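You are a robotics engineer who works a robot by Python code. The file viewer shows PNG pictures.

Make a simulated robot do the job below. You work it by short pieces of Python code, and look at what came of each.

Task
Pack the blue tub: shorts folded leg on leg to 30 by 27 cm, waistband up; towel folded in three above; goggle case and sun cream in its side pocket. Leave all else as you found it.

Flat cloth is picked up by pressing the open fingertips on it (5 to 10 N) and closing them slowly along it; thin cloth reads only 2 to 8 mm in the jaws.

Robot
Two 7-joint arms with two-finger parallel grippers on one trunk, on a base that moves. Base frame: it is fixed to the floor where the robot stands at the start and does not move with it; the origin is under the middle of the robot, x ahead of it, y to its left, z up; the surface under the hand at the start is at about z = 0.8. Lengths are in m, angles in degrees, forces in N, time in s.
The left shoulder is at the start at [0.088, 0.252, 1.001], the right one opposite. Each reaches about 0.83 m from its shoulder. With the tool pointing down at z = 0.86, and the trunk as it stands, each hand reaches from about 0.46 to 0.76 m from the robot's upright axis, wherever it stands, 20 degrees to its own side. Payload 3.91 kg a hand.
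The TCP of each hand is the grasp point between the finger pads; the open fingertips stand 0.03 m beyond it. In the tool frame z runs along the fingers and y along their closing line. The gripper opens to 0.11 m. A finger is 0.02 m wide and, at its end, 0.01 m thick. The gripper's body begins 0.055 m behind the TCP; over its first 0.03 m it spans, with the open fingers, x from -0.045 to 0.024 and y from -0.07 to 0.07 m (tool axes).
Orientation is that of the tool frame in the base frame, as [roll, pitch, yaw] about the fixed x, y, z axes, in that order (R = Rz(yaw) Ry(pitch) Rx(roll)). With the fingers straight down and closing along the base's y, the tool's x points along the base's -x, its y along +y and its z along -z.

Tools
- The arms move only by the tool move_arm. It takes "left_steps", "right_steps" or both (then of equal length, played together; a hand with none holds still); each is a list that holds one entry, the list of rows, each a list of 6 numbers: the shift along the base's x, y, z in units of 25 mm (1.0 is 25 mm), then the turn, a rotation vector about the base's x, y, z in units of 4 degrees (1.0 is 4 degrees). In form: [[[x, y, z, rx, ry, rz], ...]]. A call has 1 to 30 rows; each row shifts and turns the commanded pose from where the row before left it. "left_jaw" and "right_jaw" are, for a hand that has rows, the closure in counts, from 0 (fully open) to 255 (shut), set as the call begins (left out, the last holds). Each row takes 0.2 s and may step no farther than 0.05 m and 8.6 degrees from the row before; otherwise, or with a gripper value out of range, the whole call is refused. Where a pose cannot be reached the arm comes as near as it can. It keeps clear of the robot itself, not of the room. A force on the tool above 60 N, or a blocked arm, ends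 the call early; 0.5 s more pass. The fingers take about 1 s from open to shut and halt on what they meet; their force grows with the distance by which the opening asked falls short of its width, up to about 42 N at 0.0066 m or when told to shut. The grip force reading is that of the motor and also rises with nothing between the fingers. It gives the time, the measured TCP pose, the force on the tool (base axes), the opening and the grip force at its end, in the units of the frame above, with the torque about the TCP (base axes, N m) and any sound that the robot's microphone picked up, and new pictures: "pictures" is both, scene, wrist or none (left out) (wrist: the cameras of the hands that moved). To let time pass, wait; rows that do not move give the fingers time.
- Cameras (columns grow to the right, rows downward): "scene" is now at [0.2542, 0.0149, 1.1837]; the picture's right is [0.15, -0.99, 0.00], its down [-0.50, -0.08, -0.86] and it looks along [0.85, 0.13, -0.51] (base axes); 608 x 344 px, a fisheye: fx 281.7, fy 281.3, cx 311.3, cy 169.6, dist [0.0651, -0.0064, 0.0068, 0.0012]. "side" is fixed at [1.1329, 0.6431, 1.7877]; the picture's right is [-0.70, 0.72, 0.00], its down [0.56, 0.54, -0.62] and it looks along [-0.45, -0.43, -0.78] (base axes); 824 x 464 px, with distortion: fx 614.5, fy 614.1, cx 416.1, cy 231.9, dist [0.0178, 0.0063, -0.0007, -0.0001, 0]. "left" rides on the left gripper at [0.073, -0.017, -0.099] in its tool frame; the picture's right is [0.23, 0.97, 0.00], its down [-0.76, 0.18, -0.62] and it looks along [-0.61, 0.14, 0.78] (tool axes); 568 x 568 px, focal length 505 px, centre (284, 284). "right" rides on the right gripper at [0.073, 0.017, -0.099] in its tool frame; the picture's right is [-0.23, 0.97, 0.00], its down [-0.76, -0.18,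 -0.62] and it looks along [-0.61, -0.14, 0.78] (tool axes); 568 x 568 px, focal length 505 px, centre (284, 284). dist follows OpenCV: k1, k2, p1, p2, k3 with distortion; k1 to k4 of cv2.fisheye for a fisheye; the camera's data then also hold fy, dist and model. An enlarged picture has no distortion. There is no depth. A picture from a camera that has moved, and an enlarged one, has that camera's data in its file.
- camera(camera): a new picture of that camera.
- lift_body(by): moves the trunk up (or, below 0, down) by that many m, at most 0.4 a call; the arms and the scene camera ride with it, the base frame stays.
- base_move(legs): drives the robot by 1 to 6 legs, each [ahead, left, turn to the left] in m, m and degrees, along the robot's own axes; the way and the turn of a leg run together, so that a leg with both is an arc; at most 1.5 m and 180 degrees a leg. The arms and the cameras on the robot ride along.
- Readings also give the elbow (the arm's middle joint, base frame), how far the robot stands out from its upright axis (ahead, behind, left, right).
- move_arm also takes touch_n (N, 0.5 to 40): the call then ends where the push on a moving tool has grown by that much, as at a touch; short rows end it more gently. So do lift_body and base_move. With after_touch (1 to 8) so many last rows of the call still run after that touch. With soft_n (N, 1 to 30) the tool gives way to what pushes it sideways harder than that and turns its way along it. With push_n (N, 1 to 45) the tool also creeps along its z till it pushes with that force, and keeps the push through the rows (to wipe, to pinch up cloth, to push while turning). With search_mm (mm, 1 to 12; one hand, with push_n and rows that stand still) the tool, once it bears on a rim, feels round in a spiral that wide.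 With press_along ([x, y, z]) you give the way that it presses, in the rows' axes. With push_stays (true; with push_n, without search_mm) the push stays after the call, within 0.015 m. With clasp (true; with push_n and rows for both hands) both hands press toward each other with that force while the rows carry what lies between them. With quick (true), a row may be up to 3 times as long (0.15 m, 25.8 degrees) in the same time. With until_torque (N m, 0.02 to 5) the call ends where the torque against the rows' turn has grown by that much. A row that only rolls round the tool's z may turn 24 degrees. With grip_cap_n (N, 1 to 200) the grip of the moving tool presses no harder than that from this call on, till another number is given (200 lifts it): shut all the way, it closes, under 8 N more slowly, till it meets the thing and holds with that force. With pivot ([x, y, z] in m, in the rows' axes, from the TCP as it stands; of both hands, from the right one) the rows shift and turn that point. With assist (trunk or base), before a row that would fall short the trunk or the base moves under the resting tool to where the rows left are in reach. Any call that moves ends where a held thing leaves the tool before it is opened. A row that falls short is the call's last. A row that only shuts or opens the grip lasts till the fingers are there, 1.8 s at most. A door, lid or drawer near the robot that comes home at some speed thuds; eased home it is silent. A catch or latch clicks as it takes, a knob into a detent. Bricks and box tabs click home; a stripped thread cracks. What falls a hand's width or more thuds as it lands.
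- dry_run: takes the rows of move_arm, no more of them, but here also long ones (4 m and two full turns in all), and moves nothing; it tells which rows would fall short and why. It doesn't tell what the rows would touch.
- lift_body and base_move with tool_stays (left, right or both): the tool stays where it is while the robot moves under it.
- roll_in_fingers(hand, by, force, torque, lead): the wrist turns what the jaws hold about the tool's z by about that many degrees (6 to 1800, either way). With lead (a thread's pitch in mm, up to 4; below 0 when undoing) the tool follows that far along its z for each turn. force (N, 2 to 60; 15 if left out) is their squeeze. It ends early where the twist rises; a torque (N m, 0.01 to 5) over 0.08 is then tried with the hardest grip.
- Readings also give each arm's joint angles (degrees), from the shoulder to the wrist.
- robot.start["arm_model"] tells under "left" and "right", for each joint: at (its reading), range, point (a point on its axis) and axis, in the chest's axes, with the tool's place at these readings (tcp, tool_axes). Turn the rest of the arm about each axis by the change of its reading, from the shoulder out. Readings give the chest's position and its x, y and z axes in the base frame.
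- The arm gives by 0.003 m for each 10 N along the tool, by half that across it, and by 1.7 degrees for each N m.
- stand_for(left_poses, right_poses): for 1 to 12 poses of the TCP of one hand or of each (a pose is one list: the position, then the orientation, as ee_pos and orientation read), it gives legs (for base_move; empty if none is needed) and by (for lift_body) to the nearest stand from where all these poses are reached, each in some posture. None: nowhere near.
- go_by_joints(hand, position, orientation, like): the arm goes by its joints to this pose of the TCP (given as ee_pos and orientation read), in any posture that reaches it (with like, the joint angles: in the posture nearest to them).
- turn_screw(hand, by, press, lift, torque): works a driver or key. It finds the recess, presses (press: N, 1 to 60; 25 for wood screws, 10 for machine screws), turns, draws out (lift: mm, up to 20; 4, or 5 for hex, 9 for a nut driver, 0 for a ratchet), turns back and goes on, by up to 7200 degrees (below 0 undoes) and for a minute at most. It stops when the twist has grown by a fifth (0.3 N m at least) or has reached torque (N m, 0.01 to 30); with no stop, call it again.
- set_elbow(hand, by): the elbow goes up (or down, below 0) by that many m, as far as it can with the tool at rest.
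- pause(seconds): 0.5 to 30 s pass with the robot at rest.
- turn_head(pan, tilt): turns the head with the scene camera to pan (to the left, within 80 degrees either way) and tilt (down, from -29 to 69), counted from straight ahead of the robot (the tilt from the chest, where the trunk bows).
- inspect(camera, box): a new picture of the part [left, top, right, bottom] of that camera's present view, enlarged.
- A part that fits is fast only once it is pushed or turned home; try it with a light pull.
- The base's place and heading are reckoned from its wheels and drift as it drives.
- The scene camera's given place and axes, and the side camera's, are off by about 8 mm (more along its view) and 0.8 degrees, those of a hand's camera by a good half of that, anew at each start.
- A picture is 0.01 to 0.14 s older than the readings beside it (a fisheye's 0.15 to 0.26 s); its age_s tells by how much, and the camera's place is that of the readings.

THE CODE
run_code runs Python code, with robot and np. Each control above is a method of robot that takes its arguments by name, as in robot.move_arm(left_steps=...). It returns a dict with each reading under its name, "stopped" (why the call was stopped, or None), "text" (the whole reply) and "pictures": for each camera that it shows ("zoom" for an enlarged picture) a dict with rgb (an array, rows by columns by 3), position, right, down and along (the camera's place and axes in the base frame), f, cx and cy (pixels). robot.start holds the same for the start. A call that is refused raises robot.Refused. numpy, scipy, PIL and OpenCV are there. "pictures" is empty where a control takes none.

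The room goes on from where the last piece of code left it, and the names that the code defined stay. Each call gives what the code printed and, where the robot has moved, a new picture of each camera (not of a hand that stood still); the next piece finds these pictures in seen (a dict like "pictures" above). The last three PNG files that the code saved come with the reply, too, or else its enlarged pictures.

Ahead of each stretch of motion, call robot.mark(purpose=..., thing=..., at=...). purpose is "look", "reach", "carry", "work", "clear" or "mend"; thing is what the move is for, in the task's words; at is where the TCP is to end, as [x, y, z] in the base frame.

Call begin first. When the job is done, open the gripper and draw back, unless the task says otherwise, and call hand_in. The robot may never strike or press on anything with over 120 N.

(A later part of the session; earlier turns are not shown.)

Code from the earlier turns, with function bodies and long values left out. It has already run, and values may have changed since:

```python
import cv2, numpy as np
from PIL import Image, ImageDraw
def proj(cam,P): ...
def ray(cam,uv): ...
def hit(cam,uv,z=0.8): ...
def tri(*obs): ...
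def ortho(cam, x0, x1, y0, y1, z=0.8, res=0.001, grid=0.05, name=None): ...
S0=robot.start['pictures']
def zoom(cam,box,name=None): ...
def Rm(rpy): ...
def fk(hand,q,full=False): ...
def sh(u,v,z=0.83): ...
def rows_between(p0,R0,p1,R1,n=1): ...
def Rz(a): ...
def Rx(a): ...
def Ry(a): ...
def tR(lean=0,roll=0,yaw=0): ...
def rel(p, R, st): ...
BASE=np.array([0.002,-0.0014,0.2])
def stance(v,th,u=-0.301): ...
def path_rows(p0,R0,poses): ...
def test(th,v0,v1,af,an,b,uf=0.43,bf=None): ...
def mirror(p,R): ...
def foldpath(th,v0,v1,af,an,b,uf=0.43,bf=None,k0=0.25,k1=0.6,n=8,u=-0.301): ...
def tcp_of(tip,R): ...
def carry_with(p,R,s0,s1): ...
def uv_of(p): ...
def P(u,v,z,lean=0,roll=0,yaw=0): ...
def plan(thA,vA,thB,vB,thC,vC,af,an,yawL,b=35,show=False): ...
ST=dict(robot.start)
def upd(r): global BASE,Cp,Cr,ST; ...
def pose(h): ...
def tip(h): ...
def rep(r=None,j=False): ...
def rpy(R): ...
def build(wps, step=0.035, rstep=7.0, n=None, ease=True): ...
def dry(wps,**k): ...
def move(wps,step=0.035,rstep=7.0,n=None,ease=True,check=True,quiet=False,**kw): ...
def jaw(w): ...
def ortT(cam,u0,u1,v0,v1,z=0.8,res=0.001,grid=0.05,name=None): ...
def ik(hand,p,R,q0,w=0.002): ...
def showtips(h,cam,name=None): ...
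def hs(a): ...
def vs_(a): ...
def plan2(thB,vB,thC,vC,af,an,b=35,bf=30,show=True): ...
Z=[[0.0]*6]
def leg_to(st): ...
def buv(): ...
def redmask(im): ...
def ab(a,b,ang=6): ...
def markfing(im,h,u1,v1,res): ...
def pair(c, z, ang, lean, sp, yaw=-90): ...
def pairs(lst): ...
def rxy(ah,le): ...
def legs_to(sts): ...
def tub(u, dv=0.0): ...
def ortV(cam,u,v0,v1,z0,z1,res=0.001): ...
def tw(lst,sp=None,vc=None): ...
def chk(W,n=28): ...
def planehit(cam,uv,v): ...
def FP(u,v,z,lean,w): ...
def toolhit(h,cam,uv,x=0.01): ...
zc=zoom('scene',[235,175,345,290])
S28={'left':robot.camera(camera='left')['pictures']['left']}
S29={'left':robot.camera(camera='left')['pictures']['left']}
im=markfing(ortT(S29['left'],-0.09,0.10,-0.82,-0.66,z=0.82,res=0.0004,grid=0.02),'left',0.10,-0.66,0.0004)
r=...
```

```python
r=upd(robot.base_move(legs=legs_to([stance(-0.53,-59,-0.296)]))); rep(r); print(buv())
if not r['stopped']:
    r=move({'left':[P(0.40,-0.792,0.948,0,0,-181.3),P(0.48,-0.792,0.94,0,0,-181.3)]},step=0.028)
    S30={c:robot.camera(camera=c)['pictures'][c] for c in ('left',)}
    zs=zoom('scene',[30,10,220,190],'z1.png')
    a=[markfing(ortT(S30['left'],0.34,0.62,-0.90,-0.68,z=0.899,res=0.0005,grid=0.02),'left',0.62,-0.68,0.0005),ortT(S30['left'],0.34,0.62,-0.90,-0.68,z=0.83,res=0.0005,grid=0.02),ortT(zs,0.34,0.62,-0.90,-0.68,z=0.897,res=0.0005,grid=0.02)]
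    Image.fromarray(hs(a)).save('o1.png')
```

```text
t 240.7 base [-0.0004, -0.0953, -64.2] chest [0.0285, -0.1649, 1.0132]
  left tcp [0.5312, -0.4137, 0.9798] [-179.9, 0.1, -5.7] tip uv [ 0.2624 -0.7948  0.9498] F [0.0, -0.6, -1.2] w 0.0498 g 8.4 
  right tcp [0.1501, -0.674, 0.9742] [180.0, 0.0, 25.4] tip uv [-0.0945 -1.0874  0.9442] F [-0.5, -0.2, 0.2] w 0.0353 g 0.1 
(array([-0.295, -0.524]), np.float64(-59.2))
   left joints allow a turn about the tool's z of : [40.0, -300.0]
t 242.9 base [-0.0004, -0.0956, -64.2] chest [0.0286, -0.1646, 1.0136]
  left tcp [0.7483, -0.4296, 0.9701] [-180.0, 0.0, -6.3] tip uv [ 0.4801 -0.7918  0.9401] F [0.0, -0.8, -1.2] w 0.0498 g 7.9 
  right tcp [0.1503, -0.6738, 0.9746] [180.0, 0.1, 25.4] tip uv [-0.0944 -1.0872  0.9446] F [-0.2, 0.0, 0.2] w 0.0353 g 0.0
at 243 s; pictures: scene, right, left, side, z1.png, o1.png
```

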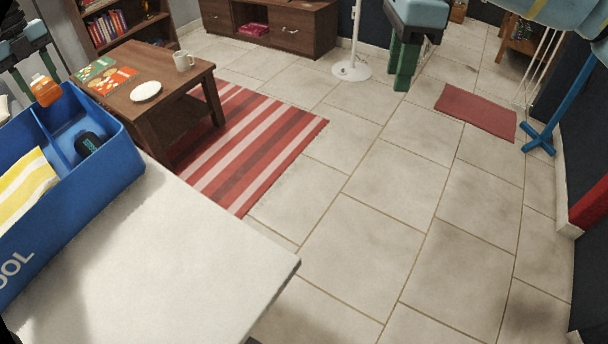

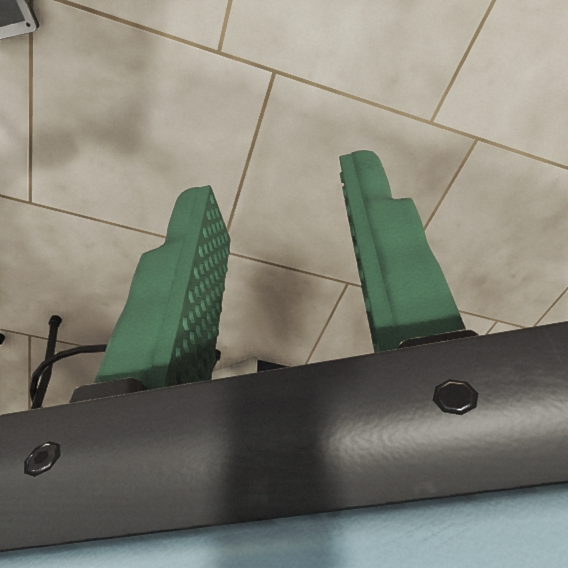

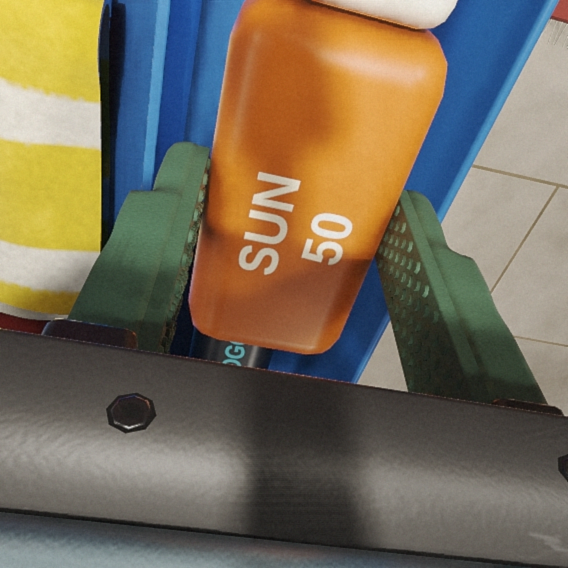

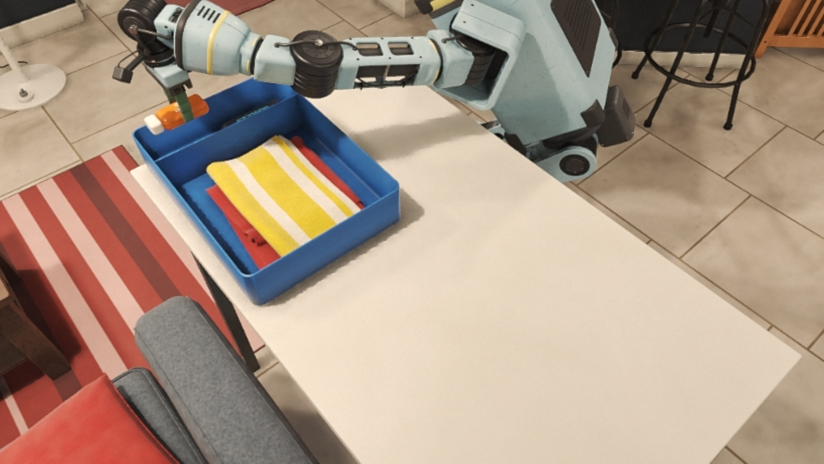

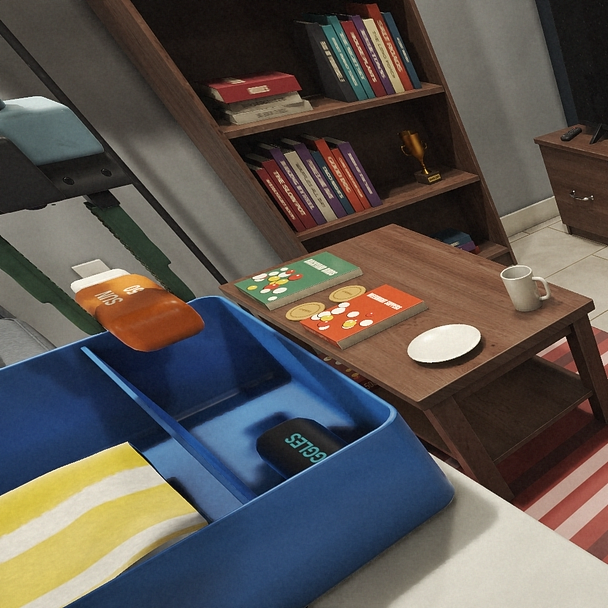

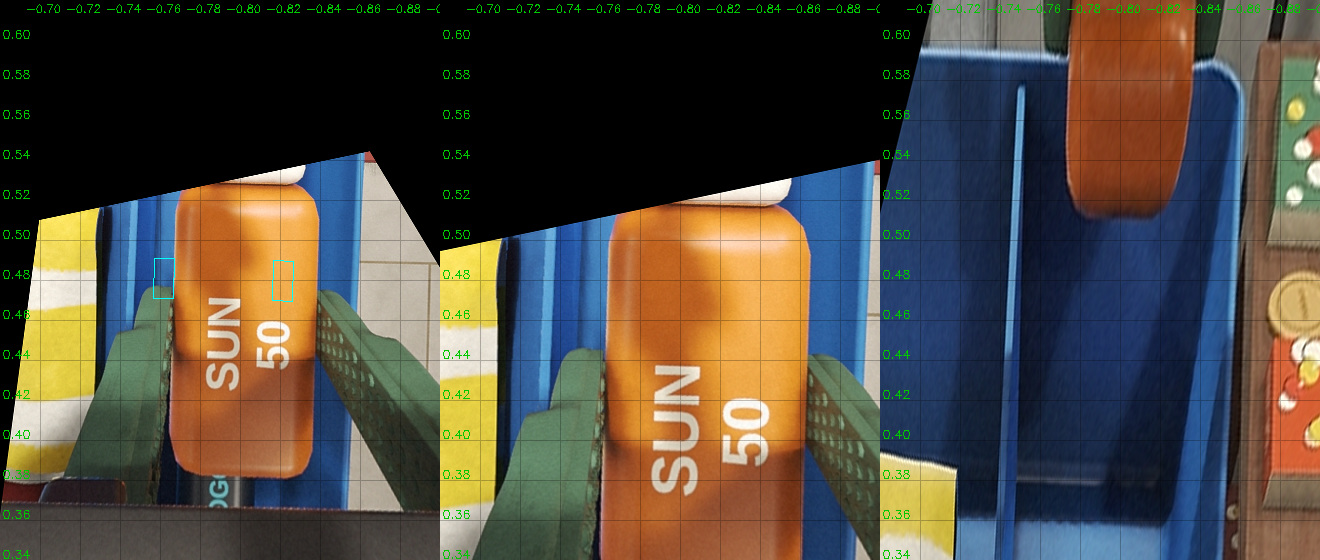

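```python
r=move({'left':[P(0.489,-0.798,0.925,0,0,-181.8),P(0.49,-0.798,0.885,0,0,-181.8),P(0.49,-0.798,0.84,0,0,-181.8)]},step=0.014)
if r and not r['stopped'] and np.linalg.norm(np.array(ST['left_wrist_force'])-[0.0,-0.8,-1.2])<2.0:
    r=move({'left':[P(0.49,-0.798,0.812,0,0,-181.8)]},step=0.004,ease=False,touch_n=2.5)
```

```text
left joints allow a turn about the tool's z of : [40.0, -300.0]
t 245.1 base [-0.0004, -0.0956, -64.2] chest [0.0286, -0.1645, 1.0136]
  left tcp [0.758, -0.4366, 0.8701] [179.9, -0.1, -6.7] tip uv [ 0.4905 -0.7979  0.8401] F [0.1, -0.6, -0.9] w 0.0498 g 8.2 
  right tcp [0.1502, -0.6737, 0.9747] [180.0, 0.1, 25.4] tip uv [-0.0945 -1.0871  0.9447] F [-0.3, 0.2, 0.2] w 0.0353 g 0.1 
STOPPED: stopped in row 8 (left hand): the force on the tool changed by as much as was asked; the commanded pose now lies on the row's line, as far along as the tool got
   left joints allow a turn about the tool's z of : [40.0, -300.0]
   stopped in row 8 (left hand) : the force on the tool changed by as much as was asked; the commanded pose now lies on the row's line, as far along as the tool got
t 247.1 base [-0.0004, -0.0956, -64.2] chest [0.0285, -0.1645, 1.0136]
  left tcp [0.7573, -0.4372, 0.8504] [179.9, -0.1, -6.7] tip uv [ 0.4898 -0.7986  0.8204] F [-0.2, -0.6, -0.3] w 0.0498 g 8.6 
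  right tcp [0.1501, -0.6736, 0.9746] [180.0, 0.1, 25.4] tip uv [-0.0946 -1.087   0.9446] F [-0.3, 0.0, 0.2] w 0.0353 g 0.1
at 247 s; pictures: scene, left, side
```

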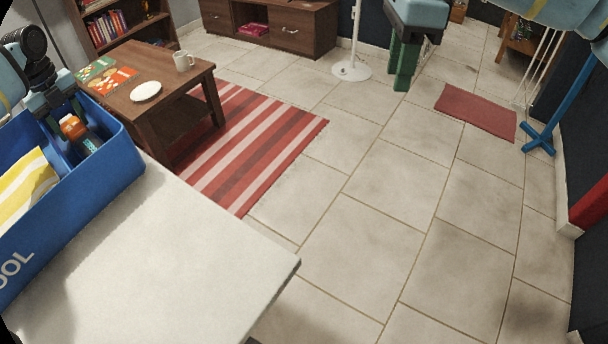

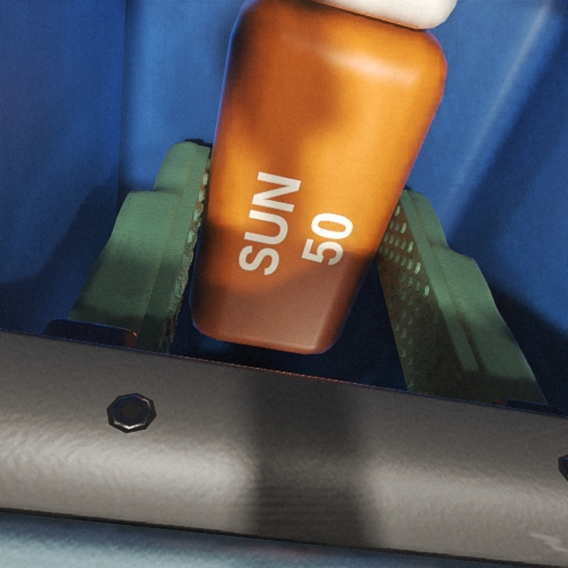

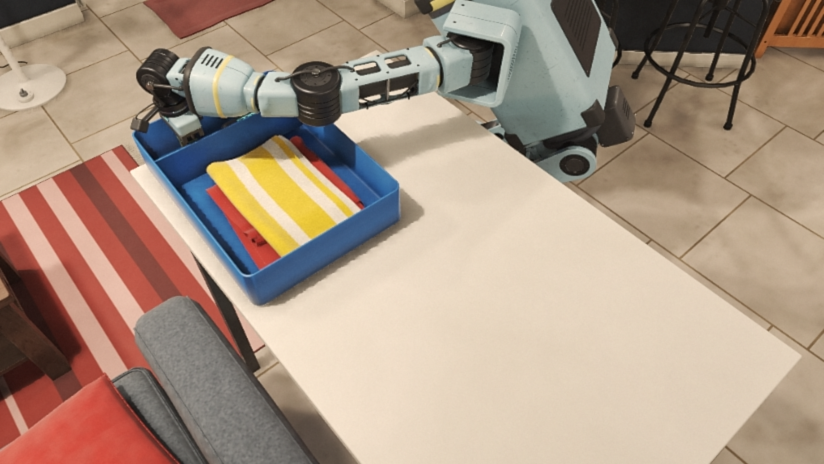

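```python
robot.mark(purpose='clear',thing='sun cream',at=list(P(0.10,-0.77,1.0,0,0,-170)[0]))
r=upd(robot.move_arm(left_steps=[Z*1],left_jaw=jaw(0.061)))
r=move({'left':[P(0.49,-0.798,0.885,0,0,-181.8),P(0.478,-0.798,0.93,0,0,-181.8)]},step=0.022,quiet=True)
Image.fromarray(robot.camera(camera='left')['pictures']['left']['rgb']).save('z3.png')
r=move({'left':[P(0.33,-0.79,0.985,0,0,-178),P(0.11,-0.78,1.0,0,0,-168)],'right':[pose('right'),pose('right')]},step=0.035,left_jaw=0,right_jaw=0,grip_cap_n=200)
zf=zoom('side',[120,60,420,310],'z1.png')
zs=zoom('scene',[0,50,170,260],'z2.png')
```

```text
left joints allow a turn about the tool's z of : [130.0, -210.0]
   right joints allow a turn about the tool's z of : [210.0, -140.0]
t 252.5 base [-0.0004, -0.0956, -64.2] chest [0.0286, -0.1641, 1.015]
  left tcp [0.3801, -0.3855, 1.0293] [-180.0, -0.1, 6.8] tip uv [ 0.1095 -0.7799  0.9993] F [-0.1, -0.7, -0.1] w 0.1096 g 0.1 
  right tcp [0.1503, -0.6738, 0.9745] [180.0, 0.1, 25.4] tip uv [-0.0944 -1.0872  0.9445] F [0.0, 0.0, 0.3] w 0.1099 g 0.0
at 252 s; pictures: scene, right, left, side, z3.png, z1.png, z2.png
```

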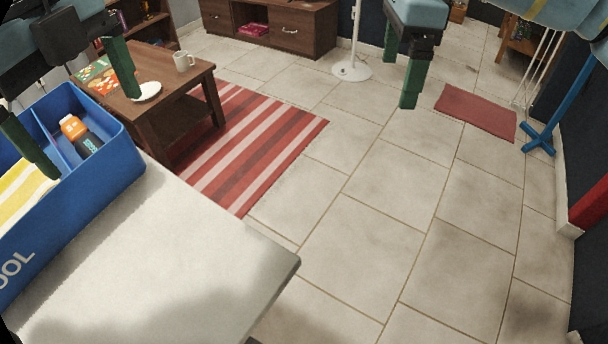

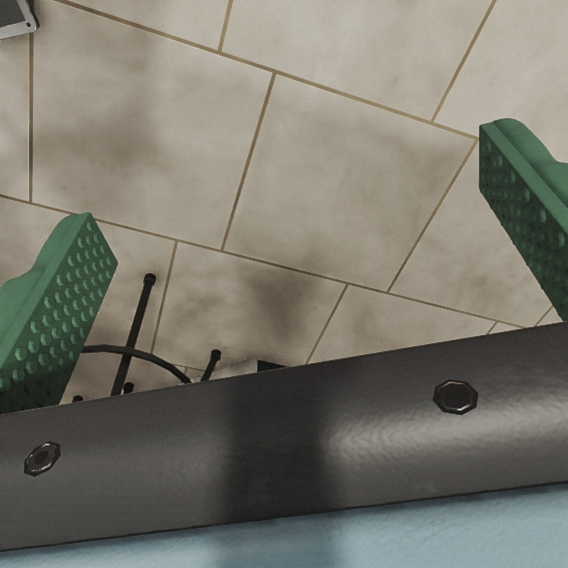

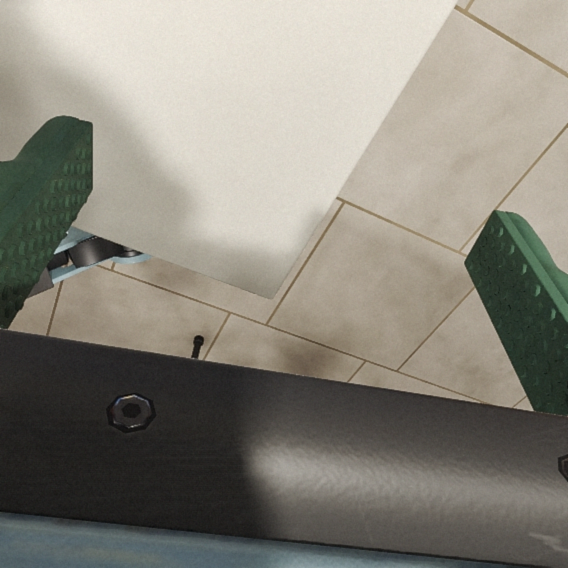

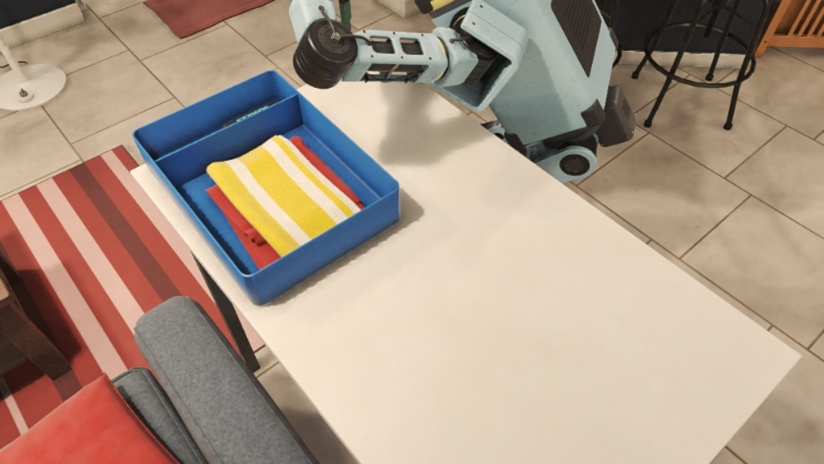

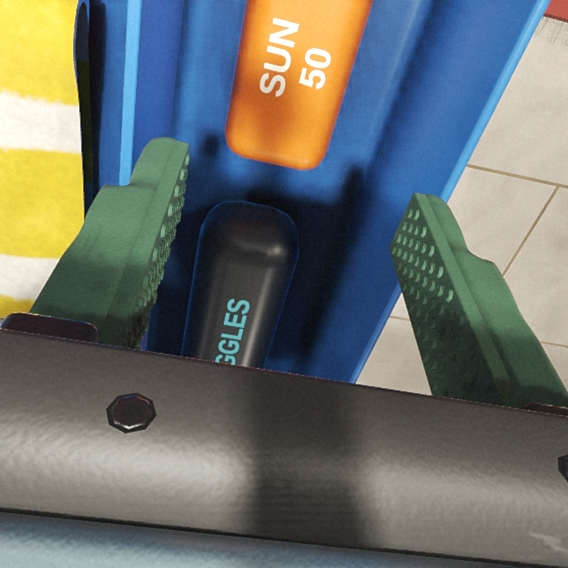

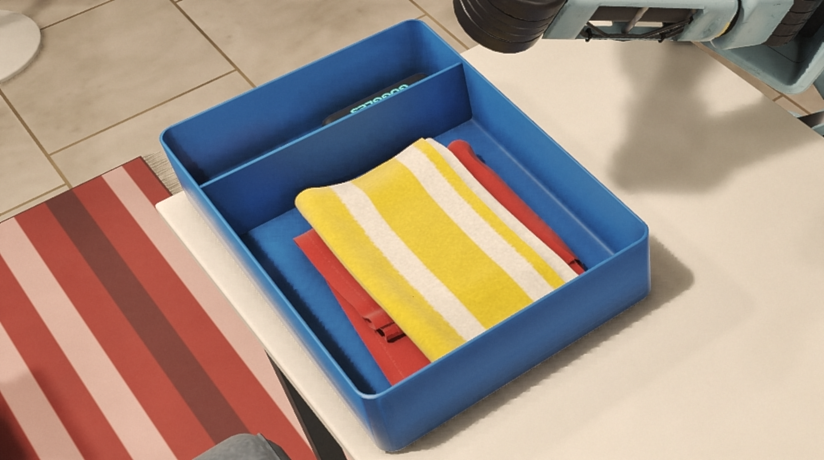

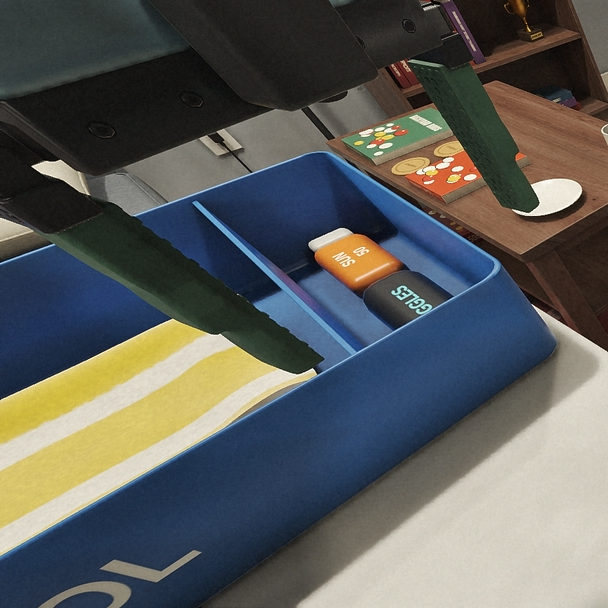

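```python
fin=robot.camera(camera='side')['pictures']['side']
a=[ortT(S0['side'],0.2,0.64,-0.86,-0.30,z=0.897,res=0.001),ortT(fin,0.2,0.64,-0.86,-0.30,z=0.897,res=0.001)]
b=[ortT(zf,0.2,0.64,-0.86,-0.30,z=0.815,res=0.001),ortT(zf,0.2,0.64,-0.86,-0.30,z=0.835,res=0.001)]
Image.fromarray(vs_([hs(a),hs(b)])).save('o1.png')
```

```text
at 252 s; pictures: o1.png
```

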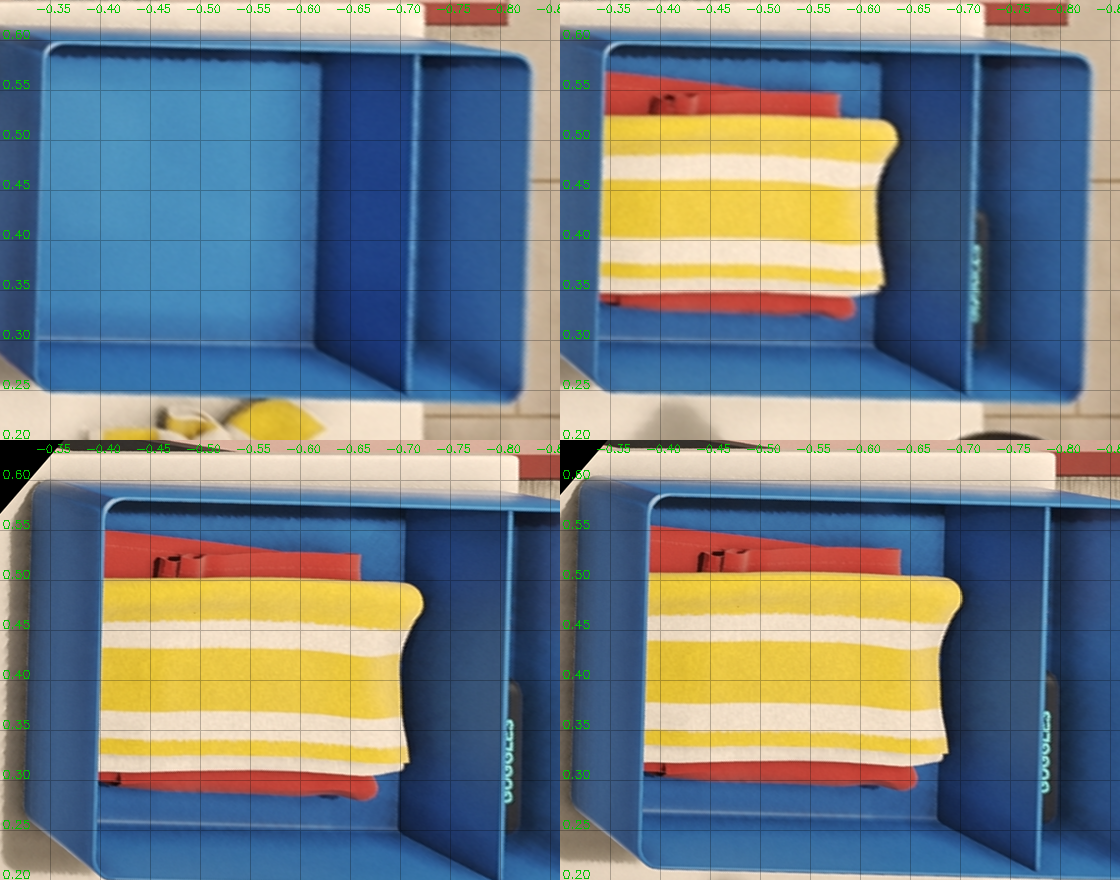

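Request:
hand_in()

```text
Handed in.
```

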